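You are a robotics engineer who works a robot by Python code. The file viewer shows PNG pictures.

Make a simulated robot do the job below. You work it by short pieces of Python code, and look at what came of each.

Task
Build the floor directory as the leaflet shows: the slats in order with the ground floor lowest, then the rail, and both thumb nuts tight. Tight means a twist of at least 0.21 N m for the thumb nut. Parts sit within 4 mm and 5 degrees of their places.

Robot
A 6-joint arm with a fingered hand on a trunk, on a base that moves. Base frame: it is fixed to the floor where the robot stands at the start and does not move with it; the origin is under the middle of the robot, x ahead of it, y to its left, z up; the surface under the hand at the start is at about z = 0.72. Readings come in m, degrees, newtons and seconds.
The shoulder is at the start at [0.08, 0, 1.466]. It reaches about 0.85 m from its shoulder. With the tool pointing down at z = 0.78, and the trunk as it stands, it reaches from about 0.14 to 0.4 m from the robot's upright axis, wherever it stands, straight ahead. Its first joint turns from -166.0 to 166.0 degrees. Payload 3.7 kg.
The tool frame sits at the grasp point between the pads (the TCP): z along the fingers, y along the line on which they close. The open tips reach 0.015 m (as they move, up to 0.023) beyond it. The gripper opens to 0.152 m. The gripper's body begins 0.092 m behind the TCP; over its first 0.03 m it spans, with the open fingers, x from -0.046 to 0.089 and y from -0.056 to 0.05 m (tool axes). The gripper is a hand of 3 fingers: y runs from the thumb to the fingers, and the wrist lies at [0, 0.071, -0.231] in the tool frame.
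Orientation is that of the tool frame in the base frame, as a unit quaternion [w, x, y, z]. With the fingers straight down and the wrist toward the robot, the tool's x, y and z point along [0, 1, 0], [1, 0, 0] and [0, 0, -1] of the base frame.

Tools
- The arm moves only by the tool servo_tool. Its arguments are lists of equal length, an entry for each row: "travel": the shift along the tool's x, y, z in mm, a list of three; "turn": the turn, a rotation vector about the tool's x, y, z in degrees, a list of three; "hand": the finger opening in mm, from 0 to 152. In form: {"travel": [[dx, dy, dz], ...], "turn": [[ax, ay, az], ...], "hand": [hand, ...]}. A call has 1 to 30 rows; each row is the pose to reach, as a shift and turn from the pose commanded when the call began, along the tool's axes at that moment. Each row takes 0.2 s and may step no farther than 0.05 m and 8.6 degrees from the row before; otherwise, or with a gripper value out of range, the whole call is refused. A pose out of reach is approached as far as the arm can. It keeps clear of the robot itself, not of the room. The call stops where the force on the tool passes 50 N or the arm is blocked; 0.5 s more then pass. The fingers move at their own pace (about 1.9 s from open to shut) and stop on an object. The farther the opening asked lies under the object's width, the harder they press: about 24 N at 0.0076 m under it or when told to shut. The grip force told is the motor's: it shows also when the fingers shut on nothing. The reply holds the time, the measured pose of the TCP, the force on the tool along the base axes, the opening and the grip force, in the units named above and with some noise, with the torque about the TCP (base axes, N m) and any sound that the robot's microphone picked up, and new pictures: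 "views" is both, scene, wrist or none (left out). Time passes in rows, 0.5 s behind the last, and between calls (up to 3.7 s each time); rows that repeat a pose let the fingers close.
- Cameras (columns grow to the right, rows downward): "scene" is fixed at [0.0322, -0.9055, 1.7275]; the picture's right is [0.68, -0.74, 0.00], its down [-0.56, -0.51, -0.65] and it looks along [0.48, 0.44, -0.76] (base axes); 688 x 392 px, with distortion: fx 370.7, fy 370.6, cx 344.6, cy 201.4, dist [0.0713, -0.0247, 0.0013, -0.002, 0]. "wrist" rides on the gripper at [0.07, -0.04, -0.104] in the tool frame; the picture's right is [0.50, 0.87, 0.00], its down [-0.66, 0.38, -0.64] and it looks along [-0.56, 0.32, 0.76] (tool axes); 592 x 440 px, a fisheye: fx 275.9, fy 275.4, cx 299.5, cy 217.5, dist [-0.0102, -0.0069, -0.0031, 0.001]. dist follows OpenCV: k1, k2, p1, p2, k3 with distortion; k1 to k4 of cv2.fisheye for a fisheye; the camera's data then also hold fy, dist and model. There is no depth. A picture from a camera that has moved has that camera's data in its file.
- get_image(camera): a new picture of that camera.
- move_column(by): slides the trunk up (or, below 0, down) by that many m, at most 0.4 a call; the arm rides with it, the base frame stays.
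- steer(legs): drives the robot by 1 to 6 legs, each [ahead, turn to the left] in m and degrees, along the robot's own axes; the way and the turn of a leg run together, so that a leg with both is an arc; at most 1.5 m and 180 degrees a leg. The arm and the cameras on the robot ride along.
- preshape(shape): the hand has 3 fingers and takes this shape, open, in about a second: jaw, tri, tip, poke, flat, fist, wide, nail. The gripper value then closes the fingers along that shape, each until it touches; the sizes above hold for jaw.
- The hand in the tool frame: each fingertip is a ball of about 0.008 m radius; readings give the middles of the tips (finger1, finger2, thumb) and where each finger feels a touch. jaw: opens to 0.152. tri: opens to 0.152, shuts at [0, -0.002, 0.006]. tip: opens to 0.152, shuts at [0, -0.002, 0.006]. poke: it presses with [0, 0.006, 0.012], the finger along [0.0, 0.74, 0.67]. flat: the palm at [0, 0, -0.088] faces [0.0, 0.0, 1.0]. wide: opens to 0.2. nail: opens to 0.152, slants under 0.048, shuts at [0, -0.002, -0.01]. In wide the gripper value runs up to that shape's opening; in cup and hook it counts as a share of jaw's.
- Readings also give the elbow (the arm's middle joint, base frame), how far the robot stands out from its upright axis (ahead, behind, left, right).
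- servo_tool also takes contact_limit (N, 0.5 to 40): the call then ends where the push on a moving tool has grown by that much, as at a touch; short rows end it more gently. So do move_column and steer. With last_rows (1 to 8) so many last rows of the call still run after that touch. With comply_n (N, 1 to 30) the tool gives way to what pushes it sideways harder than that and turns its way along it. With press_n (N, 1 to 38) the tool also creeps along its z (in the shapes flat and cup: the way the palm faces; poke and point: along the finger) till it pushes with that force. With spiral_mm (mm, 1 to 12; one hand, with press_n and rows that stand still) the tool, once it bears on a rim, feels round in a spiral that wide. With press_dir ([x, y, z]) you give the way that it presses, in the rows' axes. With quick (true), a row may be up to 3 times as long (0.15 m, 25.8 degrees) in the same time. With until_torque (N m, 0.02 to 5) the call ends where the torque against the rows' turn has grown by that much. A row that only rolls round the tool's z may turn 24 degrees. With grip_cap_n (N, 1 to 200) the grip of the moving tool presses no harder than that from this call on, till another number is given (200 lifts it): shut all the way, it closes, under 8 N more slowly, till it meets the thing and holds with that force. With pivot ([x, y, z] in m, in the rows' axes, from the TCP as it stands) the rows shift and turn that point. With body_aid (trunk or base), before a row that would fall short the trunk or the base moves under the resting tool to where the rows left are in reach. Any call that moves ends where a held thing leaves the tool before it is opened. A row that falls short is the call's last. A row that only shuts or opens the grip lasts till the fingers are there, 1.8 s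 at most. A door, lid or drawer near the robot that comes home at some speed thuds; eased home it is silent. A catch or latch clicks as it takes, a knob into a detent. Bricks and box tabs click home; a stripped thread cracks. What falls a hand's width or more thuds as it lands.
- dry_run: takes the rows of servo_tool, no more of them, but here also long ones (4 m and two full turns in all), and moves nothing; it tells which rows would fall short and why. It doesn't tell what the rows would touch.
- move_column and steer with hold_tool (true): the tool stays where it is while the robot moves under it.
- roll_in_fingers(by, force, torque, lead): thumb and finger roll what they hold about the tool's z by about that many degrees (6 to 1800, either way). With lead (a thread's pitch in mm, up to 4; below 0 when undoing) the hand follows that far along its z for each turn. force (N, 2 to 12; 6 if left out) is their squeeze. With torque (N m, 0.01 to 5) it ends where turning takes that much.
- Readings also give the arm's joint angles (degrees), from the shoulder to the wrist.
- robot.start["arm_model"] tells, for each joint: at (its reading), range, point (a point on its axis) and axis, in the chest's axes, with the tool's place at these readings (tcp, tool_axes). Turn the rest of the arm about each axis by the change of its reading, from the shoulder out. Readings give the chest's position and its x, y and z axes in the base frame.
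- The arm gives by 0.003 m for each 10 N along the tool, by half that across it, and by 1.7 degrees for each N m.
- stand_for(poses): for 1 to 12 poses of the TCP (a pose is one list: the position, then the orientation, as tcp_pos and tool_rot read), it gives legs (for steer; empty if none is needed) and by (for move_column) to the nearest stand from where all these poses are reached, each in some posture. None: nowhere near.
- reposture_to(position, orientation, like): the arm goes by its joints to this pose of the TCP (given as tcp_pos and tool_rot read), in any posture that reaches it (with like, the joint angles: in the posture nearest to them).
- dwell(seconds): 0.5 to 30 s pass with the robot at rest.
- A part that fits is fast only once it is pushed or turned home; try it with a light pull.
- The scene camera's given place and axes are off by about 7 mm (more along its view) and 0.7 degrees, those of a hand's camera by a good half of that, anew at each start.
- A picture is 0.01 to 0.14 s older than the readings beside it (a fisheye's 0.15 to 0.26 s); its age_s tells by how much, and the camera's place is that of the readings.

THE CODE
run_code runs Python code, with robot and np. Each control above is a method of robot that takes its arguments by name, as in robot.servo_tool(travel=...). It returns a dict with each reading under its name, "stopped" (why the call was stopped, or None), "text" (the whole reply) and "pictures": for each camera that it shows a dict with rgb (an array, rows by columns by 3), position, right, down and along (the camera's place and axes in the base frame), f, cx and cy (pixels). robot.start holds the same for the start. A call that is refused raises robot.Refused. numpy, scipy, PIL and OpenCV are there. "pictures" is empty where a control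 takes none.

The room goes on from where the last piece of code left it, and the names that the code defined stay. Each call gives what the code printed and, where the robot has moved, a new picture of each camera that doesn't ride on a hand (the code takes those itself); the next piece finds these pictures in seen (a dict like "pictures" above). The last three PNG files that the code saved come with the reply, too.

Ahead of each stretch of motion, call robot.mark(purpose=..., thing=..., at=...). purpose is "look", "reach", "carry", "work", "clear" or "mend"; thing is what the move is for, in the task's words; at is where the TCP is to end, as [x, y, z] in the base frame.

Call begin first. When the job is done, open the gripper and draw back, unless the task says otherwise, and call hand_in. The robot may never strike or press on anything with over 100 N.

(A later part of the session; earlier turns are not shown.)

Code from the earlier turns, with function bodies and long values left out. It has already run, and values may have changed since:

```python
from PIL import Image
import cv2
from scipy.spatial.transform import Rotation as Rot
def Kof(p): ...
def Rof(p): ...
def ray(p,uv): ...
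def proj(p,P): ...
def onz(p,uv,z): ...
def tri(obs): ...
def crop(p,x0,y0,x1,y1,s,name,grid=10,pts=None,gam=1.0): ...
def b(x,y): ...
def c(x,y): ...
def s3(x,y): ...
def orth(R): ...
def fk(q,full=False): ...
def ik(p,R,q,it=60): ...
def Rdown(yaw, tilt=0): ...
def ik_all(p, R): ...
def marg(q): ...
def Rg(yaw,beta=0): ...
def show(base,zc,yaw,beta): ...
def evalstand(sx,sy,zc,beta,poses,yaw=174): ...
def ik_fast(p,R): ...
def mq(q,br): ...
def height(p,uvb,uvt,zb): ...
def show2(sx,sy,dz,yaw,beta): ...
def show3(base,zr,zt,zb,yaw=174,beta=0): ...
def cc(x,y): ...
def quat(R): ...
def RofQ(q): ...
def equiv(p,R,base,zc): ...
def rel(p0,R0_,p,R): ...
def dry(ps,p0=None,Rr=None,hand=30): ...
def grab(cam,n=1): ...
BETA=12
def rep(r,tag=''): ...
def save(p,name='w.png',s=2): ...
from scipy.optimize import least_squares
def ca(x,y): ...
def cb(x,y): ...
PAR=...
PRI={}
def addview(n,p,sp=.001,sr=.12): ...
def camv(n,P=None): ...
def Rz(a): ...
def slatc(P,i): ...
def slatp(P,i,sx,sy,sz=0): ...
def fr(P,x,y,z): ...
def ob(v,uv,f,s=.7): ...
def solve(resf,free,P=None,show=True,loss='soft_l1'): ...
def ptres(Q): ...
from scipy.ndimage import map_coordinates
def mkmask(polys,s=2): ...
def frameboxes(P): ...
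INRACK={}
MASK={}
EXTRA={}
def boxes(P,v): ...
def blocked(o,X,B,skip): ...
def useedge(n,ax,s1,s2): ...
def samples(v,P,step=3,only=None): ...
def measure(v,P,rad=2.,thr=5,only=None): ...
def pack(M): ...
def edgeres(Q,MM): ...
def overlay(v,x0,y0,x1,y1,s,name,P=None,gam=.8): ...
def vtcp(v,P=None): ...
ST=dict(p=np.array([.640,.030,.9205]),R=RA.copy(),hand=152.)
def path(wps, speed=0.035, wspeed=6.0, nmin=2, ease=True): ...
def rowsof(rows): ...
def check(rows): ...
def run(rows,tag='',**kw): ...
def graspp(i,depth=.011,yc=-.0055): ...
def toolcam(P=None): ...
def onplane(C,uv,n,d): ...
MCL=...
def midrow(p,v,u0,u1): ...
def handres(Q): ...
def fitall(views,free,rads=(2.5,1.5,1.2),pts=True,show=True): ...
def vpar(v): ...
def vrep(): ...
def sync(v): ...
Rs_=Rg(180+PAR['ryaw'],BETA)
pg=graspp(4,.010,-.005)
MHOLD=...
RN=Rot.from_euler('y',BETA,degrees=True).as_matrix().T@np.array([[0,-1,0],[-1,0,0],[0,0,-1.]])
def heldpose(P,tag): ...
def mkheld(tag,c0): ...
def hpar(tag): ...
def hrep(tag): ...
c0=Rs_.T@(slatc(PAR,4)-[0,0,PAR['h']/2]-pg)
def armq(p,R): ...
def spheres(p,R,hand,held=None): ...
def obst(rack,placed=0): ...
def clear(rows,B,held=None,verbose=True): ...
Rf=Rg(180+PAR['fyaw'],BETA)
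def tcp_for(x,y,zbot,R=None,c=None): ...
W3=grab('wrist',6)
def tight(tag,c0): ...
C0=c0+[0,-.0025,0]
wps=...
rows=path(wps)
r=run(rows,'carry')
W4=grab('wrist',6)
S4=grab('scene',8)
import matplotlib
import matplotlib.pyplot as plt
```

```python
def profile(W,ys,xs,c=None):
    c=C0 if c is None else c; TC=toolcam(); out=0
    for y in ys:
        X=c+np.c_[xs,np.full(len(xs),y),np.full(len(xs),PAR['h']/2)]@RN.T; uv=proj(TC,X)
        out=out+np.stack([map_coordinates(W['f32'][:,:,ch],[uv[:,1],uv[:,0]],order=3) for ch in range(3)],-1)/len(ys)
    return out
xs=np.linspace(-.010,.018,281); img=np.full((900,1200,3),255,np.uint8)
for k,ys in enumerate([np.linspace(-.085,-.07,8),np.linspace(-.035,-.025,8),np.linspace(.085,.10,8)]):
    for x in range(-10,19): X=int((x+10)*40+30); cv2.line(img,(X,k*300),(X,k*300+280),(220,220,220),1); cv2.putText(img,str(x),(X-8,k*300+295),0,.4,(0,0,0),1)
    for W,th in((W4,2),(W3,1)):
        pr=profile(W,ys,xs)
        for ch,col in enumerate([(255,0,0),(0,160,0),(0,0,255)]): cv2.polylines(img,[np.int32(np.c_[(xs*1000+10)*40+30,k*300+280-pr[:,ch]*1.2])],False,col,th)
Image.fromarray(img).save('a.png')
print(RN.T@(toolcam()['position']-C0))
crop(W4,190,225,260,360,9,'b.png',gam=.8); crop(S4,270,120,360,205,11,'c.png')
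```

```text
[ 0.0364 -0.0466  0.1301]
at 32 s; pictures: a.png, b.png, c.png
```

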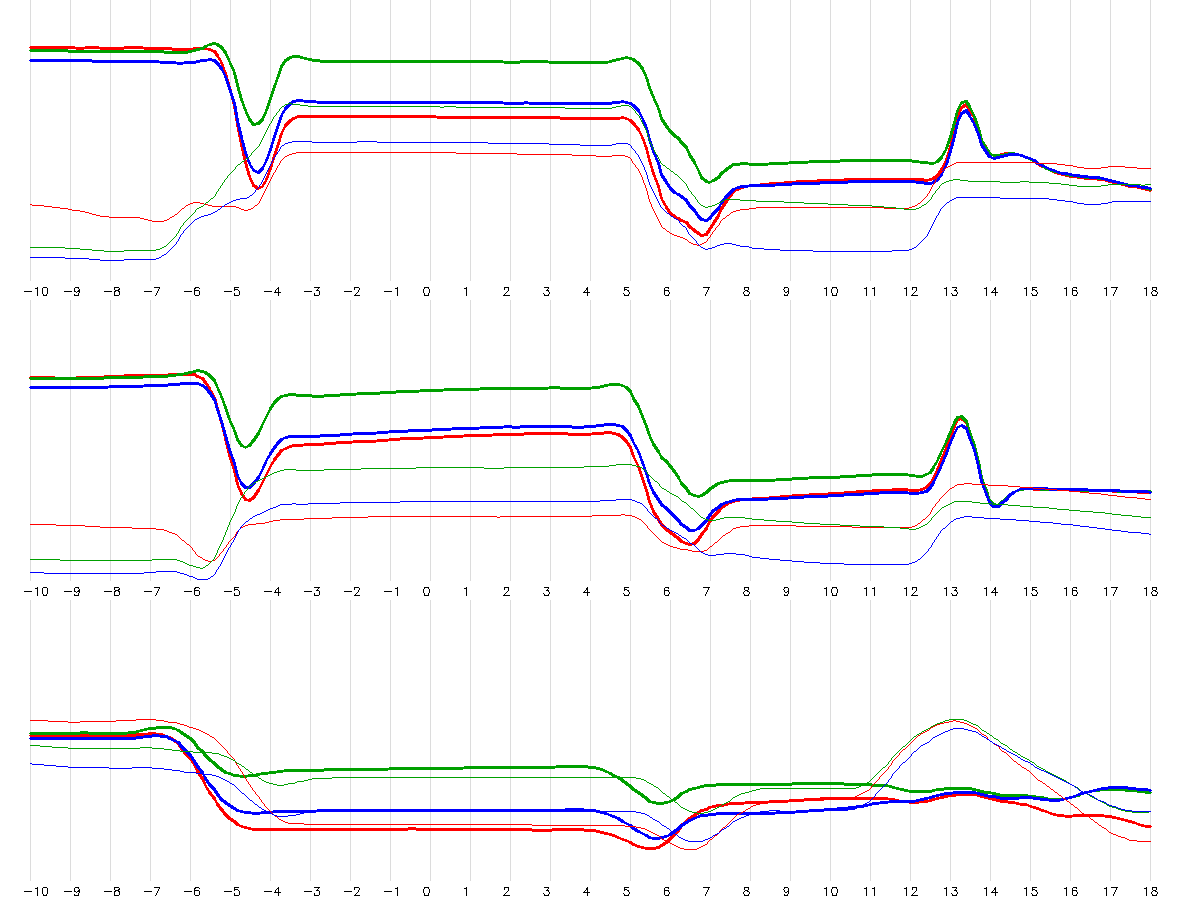

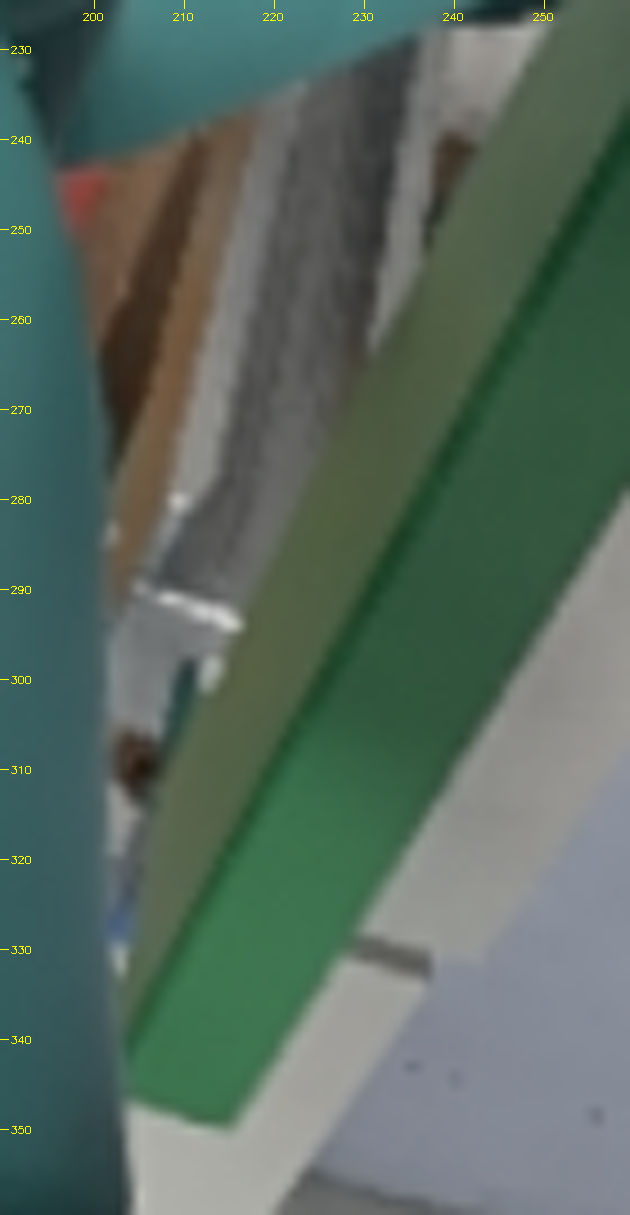

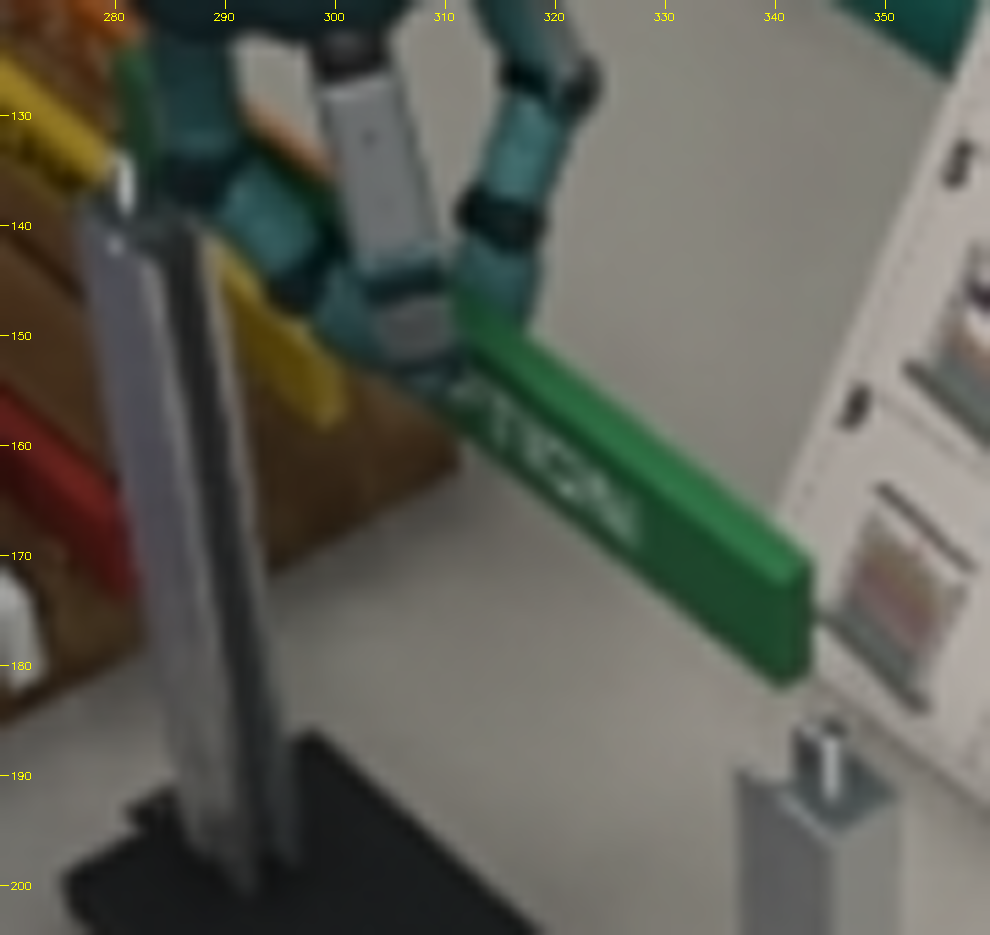

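```python
TS=.012
def mkheld(tag,c0,wv=None):
    PAR.update({tag+'hx':c0[0],tag+'hy':c0[1],tag+'hz':c0[2],tag+'_h3':0.,tag+'_h4':0.,tag+'_h5':0.})
    PRI.update({tag+'hx':(c0[0],.0008),tag+'hy':(c0[1],.001),tag+'hz':(c0[2],.0005),tag+'_h3':(0,.25),tag+'_h4':(0,3),tag+'_h5':(0,2)})
    def f(P,v):
        p,R=vtcp(wv or v,P); c_,Rh=heldpose(P,tag); return {'held':(p+R@c_,R@Rh,np.array([TS/2-.0001,P['L']/2,P['h']/2-.0007]))}
    return f
def useedge(n,ax,s1,s2):
    if n[:4] in('step','stud'): return False
    if n=='held' and ax==1 and s1==1 and s2==1 and CURV[0][0]=='W': return False
    if n[:4]=='post' and ax==2 and s1!=0 and (s2==(-1 if n[-1]=='L' else 1)): return False
    if n[:4]=='wall' and (ax!=2 or s2==(1 if n[-1]=='L' else -1)): return False
    return True
CURV=['W']; _samples=samples
def samples(v,P,step=3,only=None):
    CURV[0]=v; return _samples(v,P,step,only)
def solve(resf,free,P=None,show=True):
    P=P or PAR; x0=np.array([P[k] for k in free]); pk=[k for k in free if k in PRI]
    sc=np.array([1. if ('yaw' in k or k[:2]=='oa' or (k[-1] in '345' and (k[0] in 'sm' or '_' in k))) else .005 for k in free])
    def F(x):
        Q=dict(P); Q.update(zip(free,x0+x*sc)); e=resf(Q); e=np.sign(e)*1.5*np.sqrt(np.log1p((e/1.5)**2))
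        return np.r_[e,[(Q[k]-PRI[k][0])/PRI[k][1]*1.0 for k in pk]]
    s=least_squares(F,np.zeros(len(free)),max_nfev=25)
    P.update(zip(free,(x0+s.x*sc).tolist())); sd=np.sqrt(np.diag(np.linalg.pinv(s.jac.T@s.jac)))*sc
    if show: print('rms',np.sqrt(np.mean(s.fun**2)).round(2),len(s.fun),'; '.join('%s %.4f±%.4f'%(k,P[k],d) for k,d in zip(free,sd) if '_' not in k and k[0]!='o'))
    return s
EXTRA['W3']=mkheld('g1',C0); EXTRA['W4']=mkheld('g2',C0,'W4'); EXTRA['S4']=EXTRA['W4']
addview('S4',S4); INRACK['S4']=[]; m=np.zeros((392,688),np.uint8); m[150:300,320:400]=1; MASK['S4']=m; MSC=m
for k in vpar('W3'): PAR[k]=0.
fitall(['W3'],vpar('W3')+hpar('g1'),rads=(3,2,1.5),pts=False,show=False)
fitall(['W4','S4'],vpar('W4')+hpar('g2'),rads=(2.5,2,1.5),pts=False,show=False); hrep('g2')
vs=['S0','W0','WA','WB','WC','W1','W3','W4','S4']
free=[k for k in PAR if not k.startswith(('g0','W2'))]
MM=fitall(vs,free,rads=(1.5,1.2)); vrep(); hrep('g1'); hrep('g2')
def heldworld(v,tag):
    p,R=vtcp(v); c_,Rh=heldpose(PAR,tag); Rw=R@Rh; cw=p+R@c_; F0_=fr(PAR,0,0,0); Rfr=Rz(PAR['fyaw'])
    for nm,s in(('L',1),('R',-1)): print(nm,'bottom',(Rfr.T@(cw+Rw@[0,s*PAR['L']/2,-PAR['h']/2]-F0_)*1000).round(1),'top',(Rfr.T@(cw+Rw@[0,s*PAR['L']/2,PAR['h']/2]-F0_)*1000).round(1))
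    print('rot',np.degrees(Rot.from_matrix(Rfr.T@Rw).as_rotvec()).round(2))
heldworld('W4','g2'); print(vtcp('W4')[0],ST['p'])
overlay('W4',190,0,440,360,4,'a.png'); overlay('S4',300,140,370,210,12,'b.png')
```

```text
g2 held [-2.76 -7.42 13.81  0.55  1.27  0.08]
rms 0.46 8521 rx 0.4766±0.0006; ry 0.0491±0.0006; rz 0.7868±0.0007; ryaw -6.3571±0.1201; dx 0.0420±0.0001; dz 0.0120±0.0000; L 0.2589±0.0005; t 0.0113±0.0000; h 0.0353±0.0001; fx 0.5359±0.0008; fy -0.3201±0.0009; fyaw -6.3625±0.1081; zb 0.7587±0.0008; bl 0.1690±0.0003; bw 0.0489±0.0001; zt 1.0127±0.0006; pin 0.1203±0.0003; pmid 0.1338±0.0003; pout 0.1550±0.0003; pw 0.0109±0.0000; gw 0.0067±0.0001; sy 0.1421±0.0012; sz 1.0334±0.0015; ztab 0.7392±0.0008; s0 0.0010±0.0022; m0 -0.0023±0.0003; s1 0.0078±0.0015; m1 -0.0022±0.0004; s2 0.0127±0.0024; m2 -0.0017±0.0007; s3 0.9047±0.0623; m3 -0.2963±0.0497; s4 0.0424±0.0801; m4 -0.0522±0.0760; s5 0.3627±0.0905; m5 -0.2912±0.0988; dzw -0.0000±0.0020; g1hx -0.0018±0.0008; g1hy -0.0078±0.0003; g1hz 0.0134±0.0004; g2hx -0.0025±0.0006; g2hy -0.0076±0.0003; g2hz 0.0136±0.0004
W0 [0.21, 0.7, -0.36, -0.1, 0.04, 0.08] 0.25
WA [0.2, -0.34, 1.24, 0.14, 0.24, -0.22] 0.2
WB [1.23, 0.93, -1.9, 0.14, -0.03, 0.09] 0.21
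WC [-0.15, -0.21, -0.87, -0.11, 0.07, 0.04] 0.17
W1 [-0.78, 0.52, 0.63, -0.1, 0.05, 0.03] 0.19
W3 [-0.81, -0.17, 1.27, 0.01, -0.11, 0.11] 0.18
W4 [0.92, -0.27, 0.28, -0.17, -0.27, -0.23] 0.21
g1 held [-1.83 -7.84 13.35 -0.    2.36 -0.06]
g2 held [-2.54 -7.59 13.59  0.43  1.36  0.21]
L bottom [  -1.   129.5 1040. ] top [  -0.2  129.2 1075.2]
R bottom [   0.2 -129.4 1038.3] top [   1.  -129.7 1073.5]
rot [0.38 1.31 0.27]
[ 0.5283 -0.319   1.0706] [ 0.528  -0.3181  1.0673]
at 32 s; pictures: a.png, b.png
```

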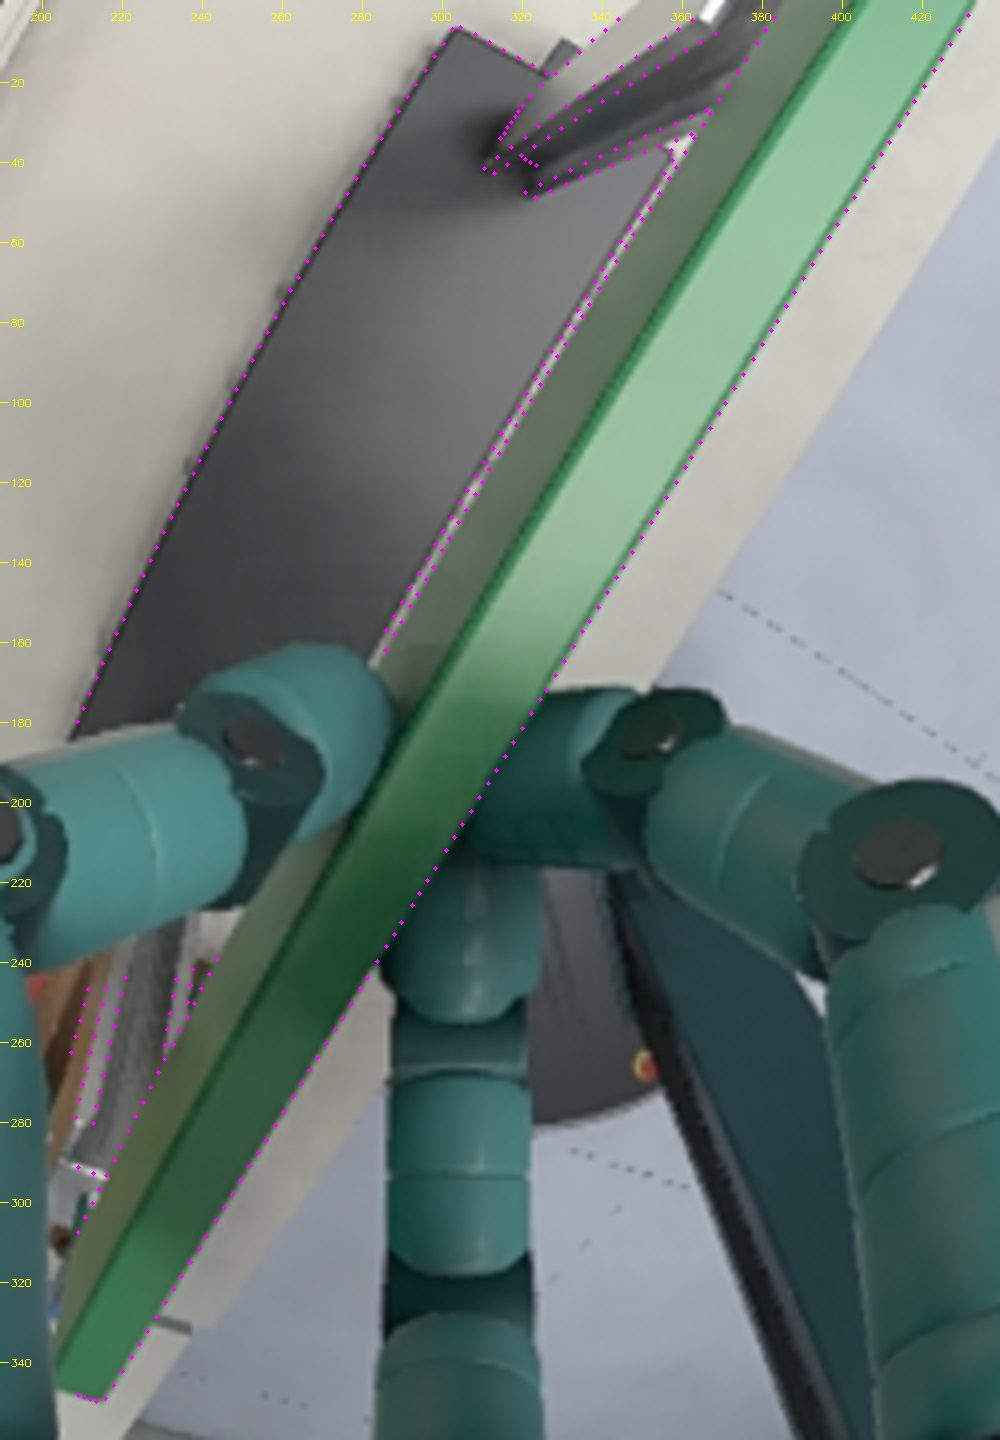

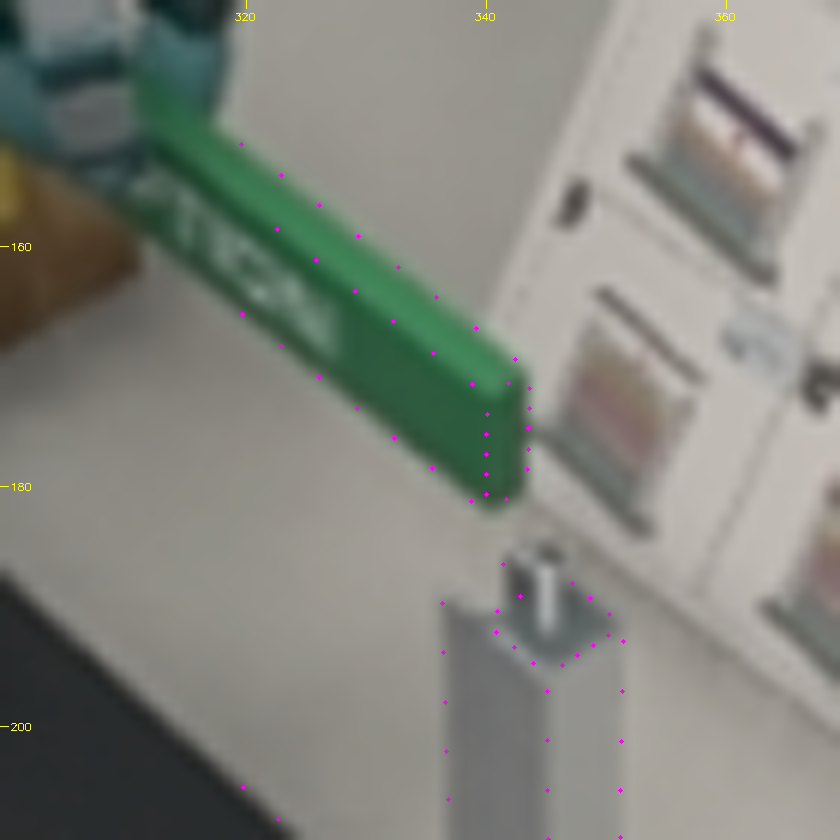

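```python
sync('W4')
def placepose(tag,zbot,x=0,y=0,k=1.):
    c_,Rh=heldpose(PAR,tag); Rh=RN@Rot.from_rotvec(k*Rot.from_matrix(RN.T@Rh).as_rotvec()).as_matrix()
    R=Rz(PAR['fyaw'])@Rh.T; return fr(PAR,x,y,zbot+PAR['h']/2)-R@c_,R
zt=PAR['zt']
rows=path([(*placepose('g2',zt+.010),0),(*placepose('g2',zt-.022),0)],speed=.006,ease=False); check(rows)
r=run(rows,'enter',contact_limit=3); print(r.get('touch'))
W5=grab('wrist',6); S5=grab('scene',6); addview('W5',W5); INRACK['W5']=[0,1,2,3,5,6]; MASK['W5']=MHOLD
EXTRA['W5']=mkheld('g3',heldpose(PAR,'g2')[0],'W5')
MM=fitall(['W5'],vpar('W5')+hpar('g3'),rads=(2.5,2,1.5),pts=False,show=False); hrep('g3'); vrep(); heldworld('W5','g3'); print(vtcp('W5')[0],ST['p'])
crop(W5,190,0,440,360,4,'a.png'); crop(S5,270,130,370,220,10,'b.png')
```

```text
dry: 9 every row is in reach
enter | stop: None | t 34.0 tcp [0.5272, -0.3189, 1.0201] q [-0.073, -0.66, 0.744, -0.077] F [0.4, 0.1, -1.2] M [-0.01, 0.01, -0.03] w 0.0161 g 23.5 J [96.1, 61.4, 0.0, 71.2, 24.2, -95.8, 135.4]
[[0.006, -0.0007, 0.0071], [-0.0053, -0.0003, 0.006], [0.0011, -0.0136, 0.0056]]
g3 held [-2.71 -7.71 13.43  0.1   0.96  0.28]
W5 [-0.11, 0.75, -0.12, -0.2, -0.05, -0.03] 0.23
L bottom [  0.5 128.8 989.4] top [   0.4  128.8 1024.6]
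R bottom [  -0.5 -130.1  989.4] top [  -0.6 -130.1 1024.6]
rot [-0.   -0.14 -0.21]
[ 0.5279 -0.3196  1.0205] [ 0.5281 -0.3187  1.0219]
at 34 s; pictures: scene, a.png, b.png
```

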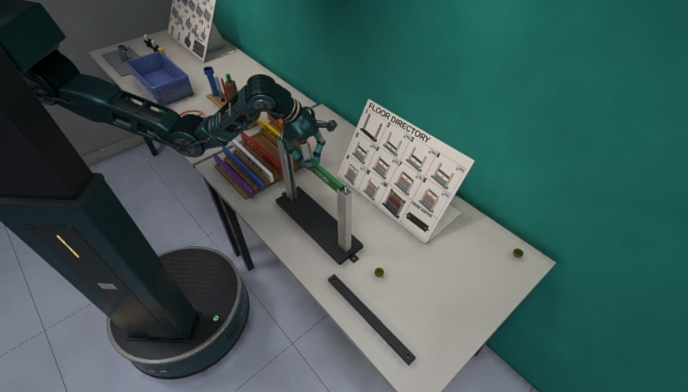

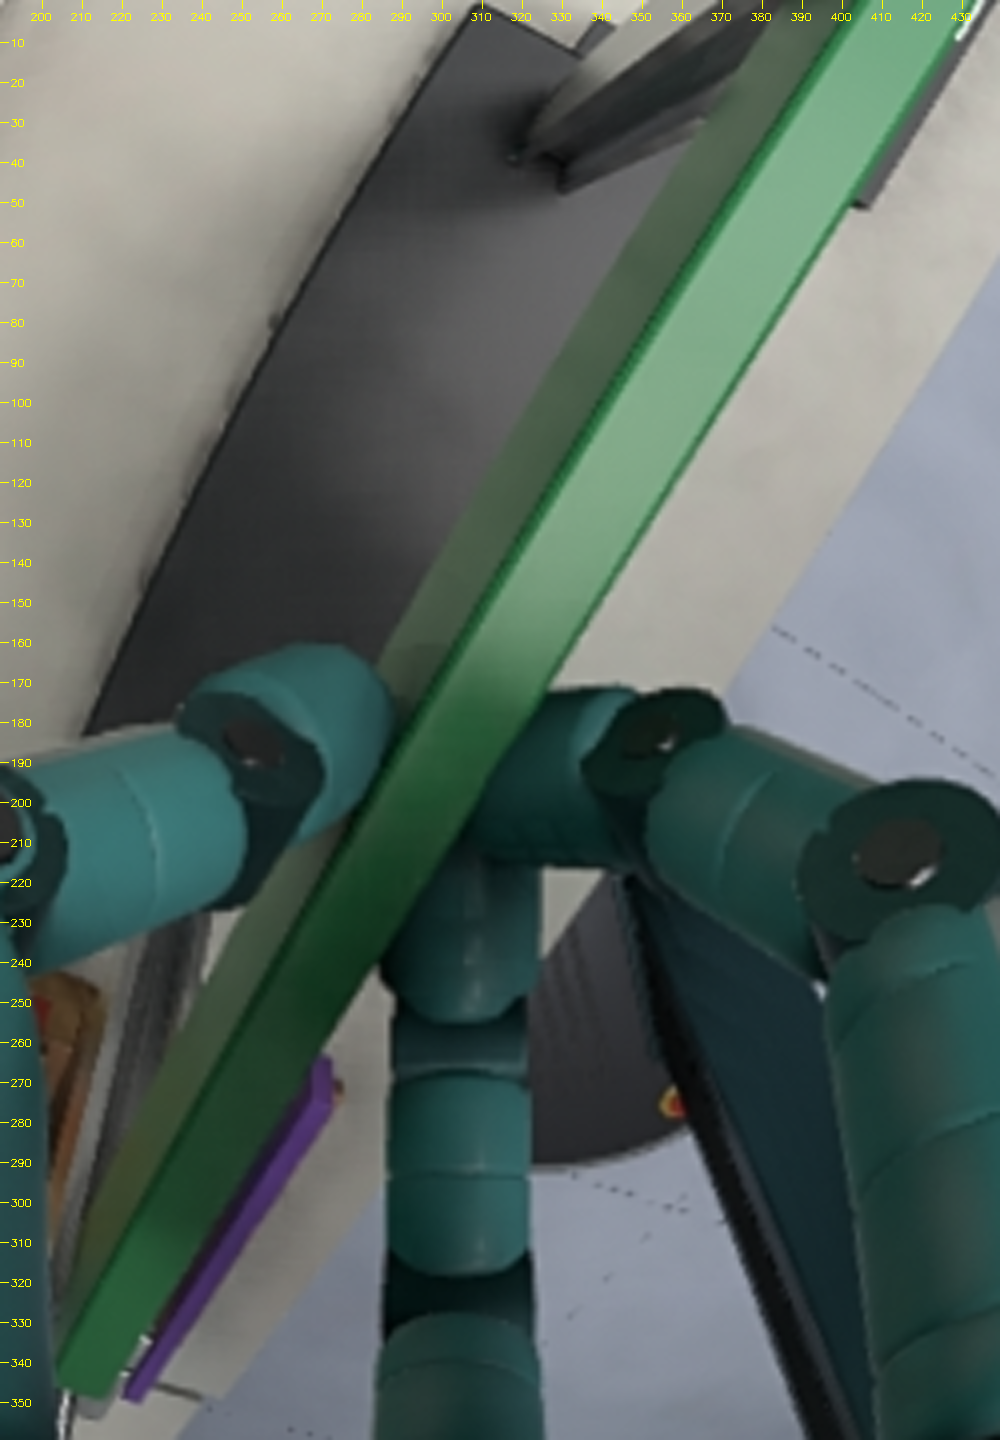

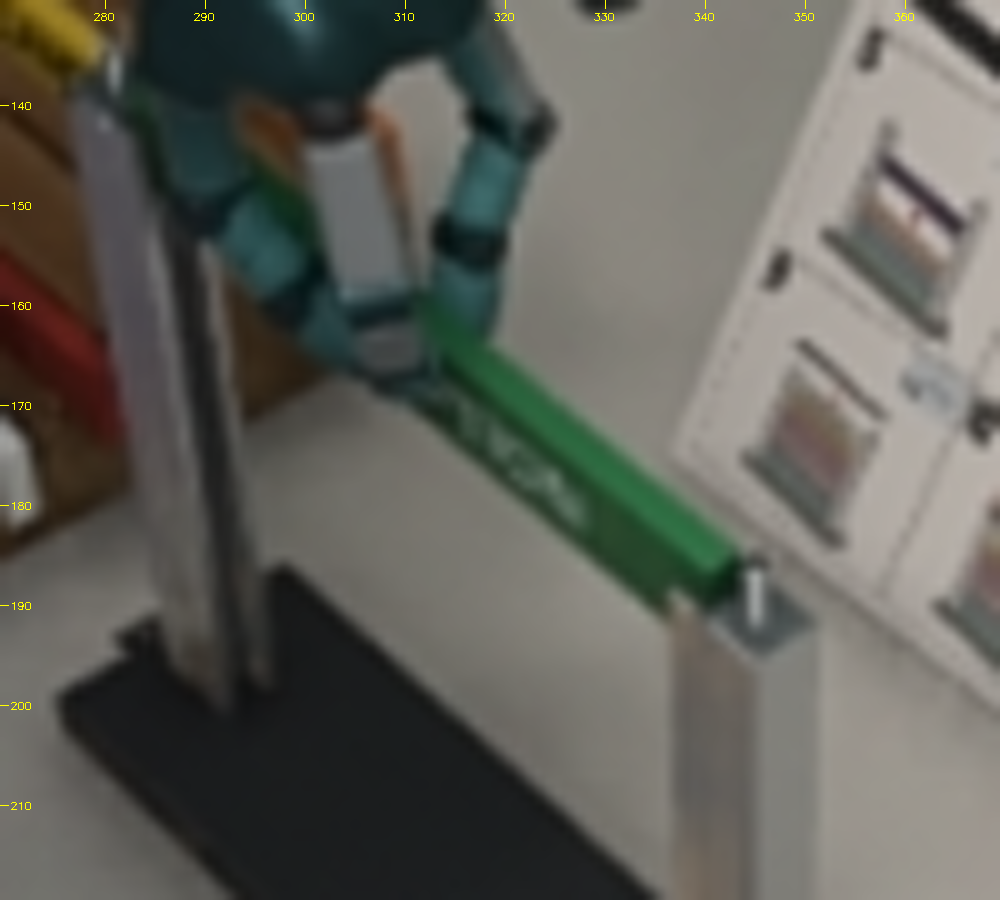

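```python
sync('W5'); zb=PAR['zb']
rows=path([(*placepose('g3',zb+.008),0)],speed=.02); print(clear(rows,obst([0,1,2,3,5,6]),None,True)); check(rows)
r=run(rows,'slide')
if r['stopped'] is None and abs(r['ft_force'][2])<5:
    rows=path([(*placepose('g3',zb-.005),0)],speed=.002,ease=False)
    r=run(rows,'seat',contact_limit=3); print(r.get('touch'))
W6=grab('wrist',6); S6=grab('scene',6); addview('W6',W6); INRACK['W6']=[0,1,2,3,5,6]; MASK['W6']=MHOLD
EXTRA['W6']=mkheld('g4',heldpose(PAR,'g3')[0],'W6')
MM=fitall(['W6'],vpar('W6')+hpar('g4'),rads=(3,2,1.5),pts=False,show=False); hrep('g4'); vrep(); heldworld('W6','g4'); print(vtcp('W6')[0],ST['p'])
overlay('W6',130,0,560,400,3,'a.png'); crop(S6,250,110,390,270,6,'b.png')
```

```text
[ 0.528 -0.32   1.014] clr 72 ('finger', 'wallFL') [ 96.  61.  70.  24. -95. 135.]
[ 0.528 -0.32   0.996] clr 66 ('finger', 'wallFL') [ 96.  59.  71.  24. -93. 134.]
[ 0.528 -0.319  0.977] clr 62 ('finger', 'wallFL') [ 96.  57.  70.  24. -91. 133.]
[ 0.528 -0.319  0.958] clr 58 ('finger', 'wallFL') [ 96.  55.  70.  24. -89. 132.]
[ 0.528 -0.319  0.938] clr 52 ('palm', 'wallFL') [ 96.  53.  69.  24. -87. 131.]
[ 0.528 -0.319  0.919] clr 44 ('palm', 'wallFL') [ 96.  52.  68.  24. -84. 130.]
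[ 0.528 -0.319  0.9  ] clr 39 ('palm', 'wallFL') [ 96.  50.  66.  24. -82. 129.]
[ 0.528 -0.319  0.88 ] clr 38 ('palm', 'wallFL') [ 96.  49.  65.  25. -79. 128.]
[ 0.528 -0.319  0.861] clr 36 ('hand', 'wallFL') [ 96.  48.  63.  25. -76. 126.]
[ 0.528 -0.319  0.841] clr 33 ('hand', 'wallFL') [ 96.  47.  60.  25. -73. 125.]
[ 0.528 -0.319  0.822] clr 33 ('hand', 'wallFL') [ 96.  47.  57.  26. -70. 123.]
[ 0.528 -0.319  0.804] clr 29 ('finger', 'base') [ 96.  46.  54.  26. -67. 121.]
[ 0.528 -0.319  0.798] clr 23 ('finger', 'base') [ 96.  46.  53.  27. -65. 121.]
[0.0717 0.0656 0.0619 0.0584 0.0521 0.044  0.0392 0.0381 0.0357 0.0327 0.0325 0.0293 0.0228]
dry: 13 every row is in reach
slide | stop: None | t 37.1 tcp [0.5272, -0.3177, 0.8004] q [-0.073, -0.66, 0.744, -0.077] F [-0.1, -0.3, -1.6] M [0.02, -0.01, 0.01] w 0.0161 g 23.5 J [96.1, 45.4, 0.0, 54.9, 26.4, -66.5, 121.6]
seat | stop: stopped in row 7: the force on the tool changed by as much as was asked; the commanded pose now lies on the row's line, as far along as the tool got | t 39.0 tcp [0.5267, -0.3196, 0.7904] q [-0.073, -0.66, 0.744, -0.077] F [-0.1, -0.3, 0.3] M [0.02, -0.01, 0.01] w 0.0161 g 24.2 J [96.2, 45.6, 0.0, 52.6, 26.9, -64.5, 120.4]
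clock: 39.0
tcp_pos: [0.5267, -0.3196, 0.7904]
tool_rot: [-0.073, -0.66, 0.744, -0.077]
ft_force: [-0.1, -0.3, 0.3]
moment: [0.02, -0.01, 0.01]
gripper_width: 0.0161
finger_force: 24.2
shape: jaw
fingertips: [[0.007, 0.0038, 0.0034], [-0.0071, 0.0044, 0.0024], [0.0007, -0.0182, 0.006]]
touch: [[0.006, -0.0006, 0.0059], [-0.007, -0.0007, 0.0058], [-0.0002, -0.0144, 0.006]]
joint angles: [96.2, 45.6, 0.0, 52.6, 26.9, -64.5, 120.4]
elbow: [0.3197, -0.0394, 1.013]
joints allow a turn about the tool's z of: [40.0, -30.0]
trunk travel left (down, up): [-0.586, 0.254]
robot x, y, heading: [0.1104, 0.
[[0.006, -0.0006, 0.0059], [-0.007, -0.0007, 0.0058], [-0.0002, -0.0144, 0.006]]
g4 held [-2.75 -7.87 13.42  0.21  1.56  0.69]
W6 [-0.0, 0.4, -0.36, -0.42, 0.02, 0.07] 0.16
L bottom [ -1.3 128.9 759.3] top [ -0.9 128.8 794.6]
R bottom [  -0.4 -130.   758.3] top [   0.  -130.1  793.6]
rot [0.21 0.64 0.2 ]
[ 0.5272 -0.3196  0.79  ] [ 0.5267 -0.3196  0.7904]
at 39 s; pictures: scene, a.png, b.png
```

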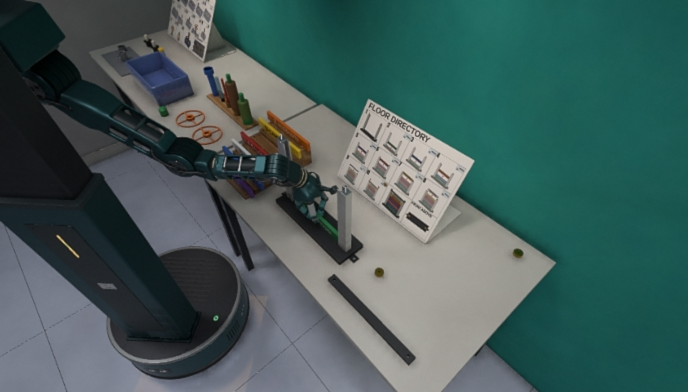

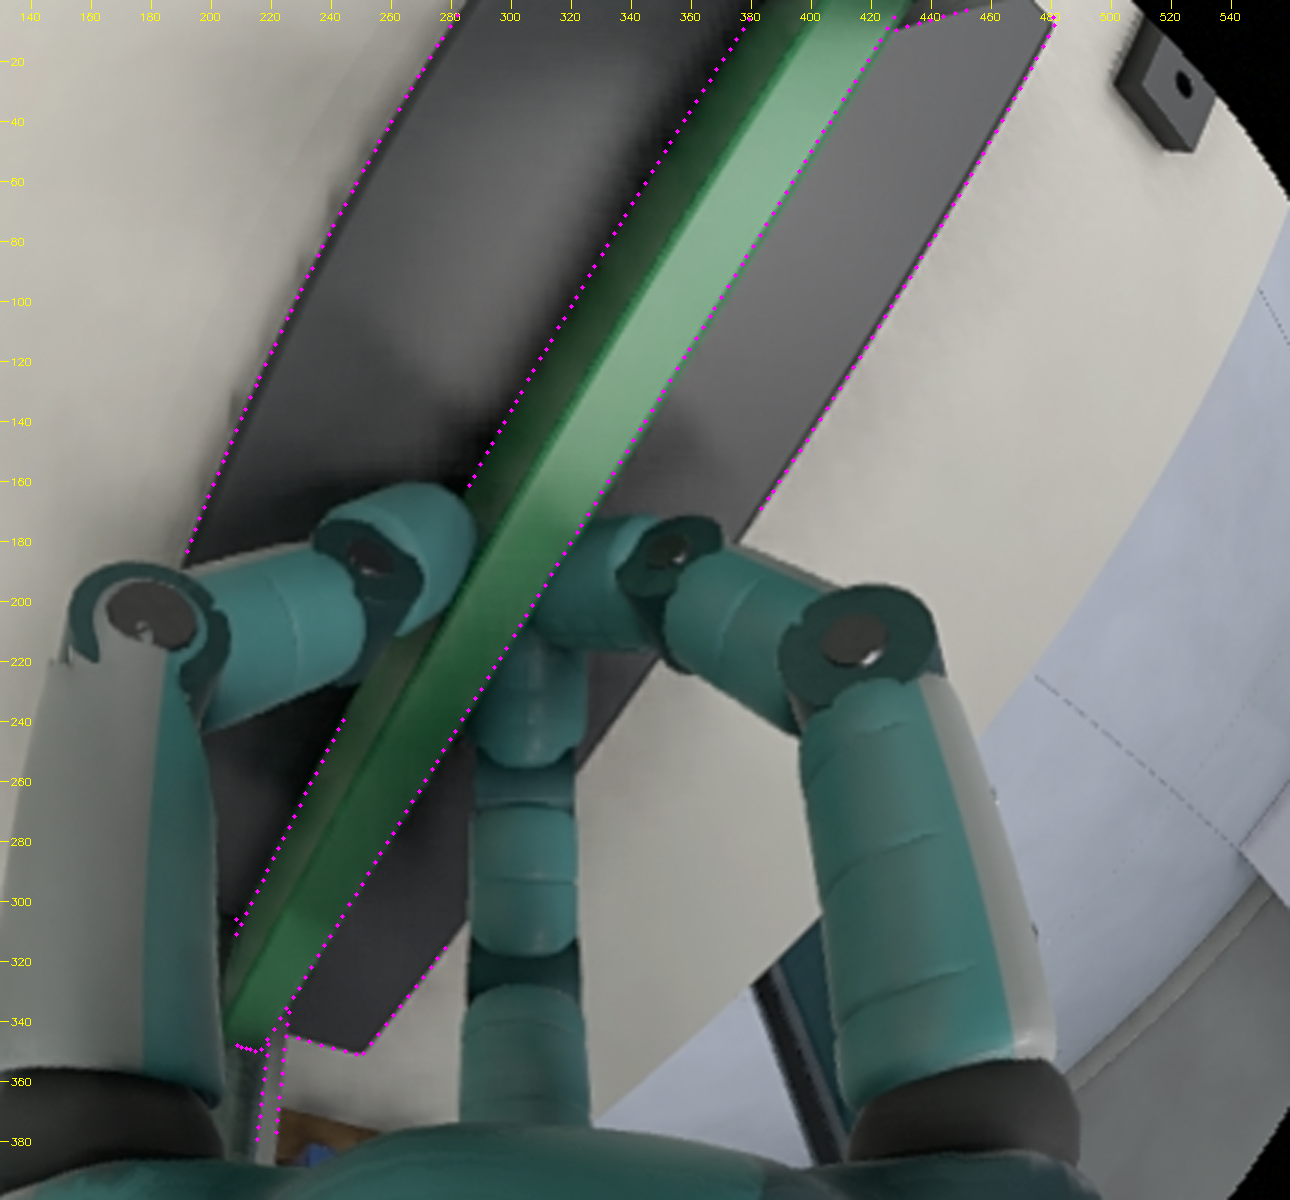

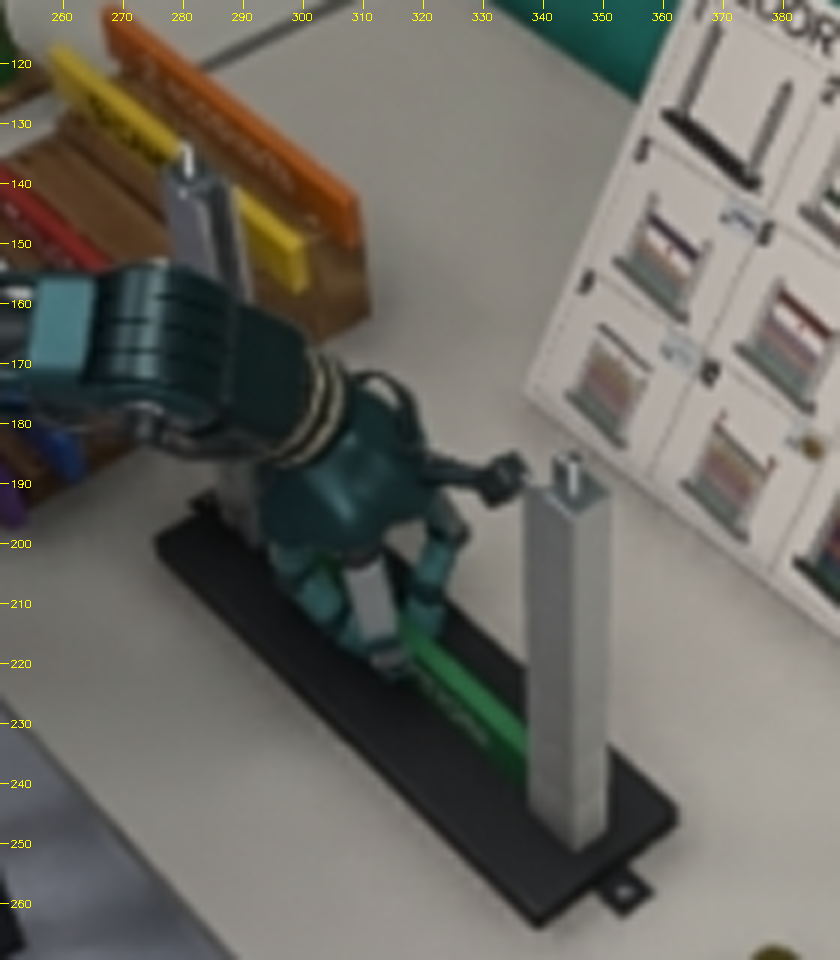

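```python
sync('W6'); RACK=[0,1,2,3,5,6]; Rs_=Rg(180+PAR['ryaw'],BETA); Rf=Rg(180+PAR['fyaw'],BETA)
def fw(x,y,z): return Rz(PAR['fyaw'])@[x,y,0]+[0,0,z]
p0=ST['p'].copy(); R0_=ST['R'].copy()
pg=graspp(1,.0085,-.0075)
ST['hand']=27
wps=[(p0+[0,0,.03],R0_,27),(p0+fw(-.07,.015,.06),Rf,27),(p0+fw(-.115,.11,.07),Rf,27),(p0+fw(-.105,.24,.075),Rf,27),(pg+[-.008,-.02,.048],Rs_,27),(pg+[0,0,.03],Rs_,27)]
rows=path(wps); clear(rows,obst(RACK,1)); check(rows)
```

```text
[ 0.527 -0.32   0.803] clr -2 ('finger', 'stack') [ 96.  46.  53.  26. -66. 121.]
[ 0.524 -0.319  0.827] clr 7 ('finger', 'stack') [ 96.  46.  59.  26. -71. 124.]
[ 0.49  -0.31   0.842] clr 25 ('finger', 'stack') [ 99.  42.  71.  26. -80. 125.]
[ 0.459 -0.297  0.85 ] clr 43 ('palm', 'wallFL') [101.  38.  81.  27. -86. 125.]
[ 0.443 -0.273  0.855] clr 48 ('palm', 'wallFL') [102.  34.  90.  27. -91. 127.]
[ 0.431 -0.238  0.858] clr 48 ('palm', 'wallFL') [101.  29. 101.  27. -96. 130.]
[ 0.425 -0.202  0.86 ] clr 49 ('finger', 'wallFL') [ 99.  24. 110.  26. -99. 133.]
[ 0.427 -0.169  0.862] clr 50 ('finger', 'wallFL') [  97.   21.  116.   24. -101.  136.]
[ 0.432 -0.136  0.863] clr 49 ('cam', 'wallFL') [  93.   18.  122.   22. -102.  140.]
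[ 0.44  -0.103  0.864] clr 45 ('cam', 'postL') [  88.   15.  127.   19. -103.  144.]
[ 0.449 -0.071  0.865] clr 45 ('cam', 'postL') [  83.   13.  131.   16. -104.  147.]
[ 0.462 -0.041  0.863] clr 52 ('finger', 'slat1') [  76.   11.  132.   12. -103.  151.]
[ 0.48  -0.012  0.857] clr 44 ('finger', 'slat1') [  69.   10.  132.    7. -101.  155.]
[0.498 0.016 0.848] clr 35 ('finger', 'slat1') [ 63.   9. 131.   3. -99. 159.]
[0.508 0.039 0.834] clr 21 ('finger', 'slat1') [ 58.   8. 129.  -1. -95. 162.]
[0.511 0.047 0.826] clr 13 ('finger', 'slat1') [ 56.   7. 128.  -2. -93. 163.]
dry: 16 every row is in reach
at 39 s; pictures: scene
```

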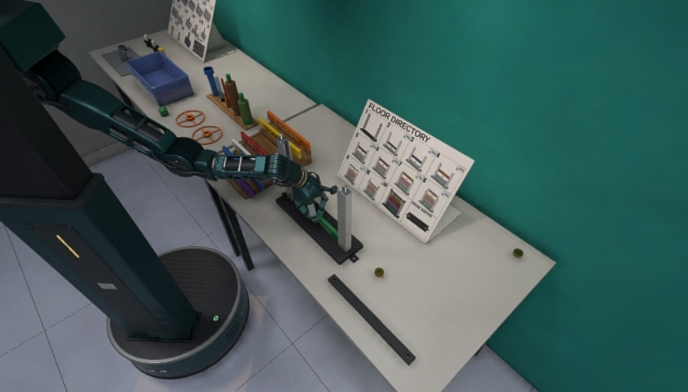

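```python
robot.mark(purpose='clear',thing='green ground floor slat',at=(p0+[0,0,.03]).tolist())
r=run([(p0,R0_,34)],'open')
robot.mark(purpose='reach',thing='blue slat (floor 1)',at=pg.tolist())
wps=[(p0+[0,0,.035],R0_,34),(p0+fw(-.07,.015,.062),Rf,34),(p0+fw(-.115,.11,.07),Rf,27),(p0+fw(-.105,.24,.075),Rf,27),(pg+[-.008,-.02,.048],Rs_,27),(pg+[0,0,.03],Rs_,27)]
r=run(path(wps),'toblue'); print(r['fingertips'])
def look(v,rack,mask,held=None,n=5,rads=(3.5,2.5,1.5)):
    W=grab('wrist',n); addview(v,W,sp=.0012,sr=.2); INRACK[v]=list(rack); MASK[v]=mask; fr_=vpar(v)
    if held is not None: EXTRA[v]=mkheld(v+'s',held,v); fr_=fr_+hpar(v+'s')
    M=fitall([v],fr_,rads=rads,pts=False,show=False)
    print(v,'dpose',[round(PAR[v+'_%d'%i]*(1000 if i<3 else 1),2) for i in range(6)],'rms',round(np.sqrt(np.mean(edgeres(PAR,M)**2))*.4,2),'vtcp-cmd',((vtcp(v)[0]-ST['p'])*1000).round(1),np.degrees(Rot.from_matrix(ST['R'].T@vtcp(v)[1]).as_rotvec()).round(2))
    if held is not None: hrep(v+'s'); heldworld(v,v+'s')
    return W
look('B1',RACK,MCL); overlay('B1',70,0,540,380,3,'a.png')
```

```text
open | stop: None | t 40.1 tcp [0.5266, -0.3195, 0.7899] q [-0.073, -0.66, 0.744, -0.077] F [0.4, 0.4, 0.3] M [-0.04, 0.0, 0.03] w 0.0367 g 0.0 J [96.2, 45.6, 0.0, 52.6, 26.9, -64.5, 120.4]
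toblue | stop: None | t 43.7 tcp [0.5086, 0.0501, 0.825] q [-0.082, -0.664, 0.74, -0.069] F [0.4, 0.4, 0.2] M [-0.01, 0.0, 0.02] w 0.0287 g 0.0 J [55.3, 6.4, 0.0, 128.4, -2.5, -93.6, 163.7]
[[0.0187, 0.0104, 0.0056], [-0.0191, 0.0108, 0.0059], [0.0003, -0.0218, 0.0059]]
B1 dpose [0.11, 0.2, -3.06, -0.05, 0.12, 0.02] rms 0.22 vtcp-cmd [-1.6  1.7  0.3] [-0.38  0.45 -0.26]
at 44 s; pictures: scene, a.png
```

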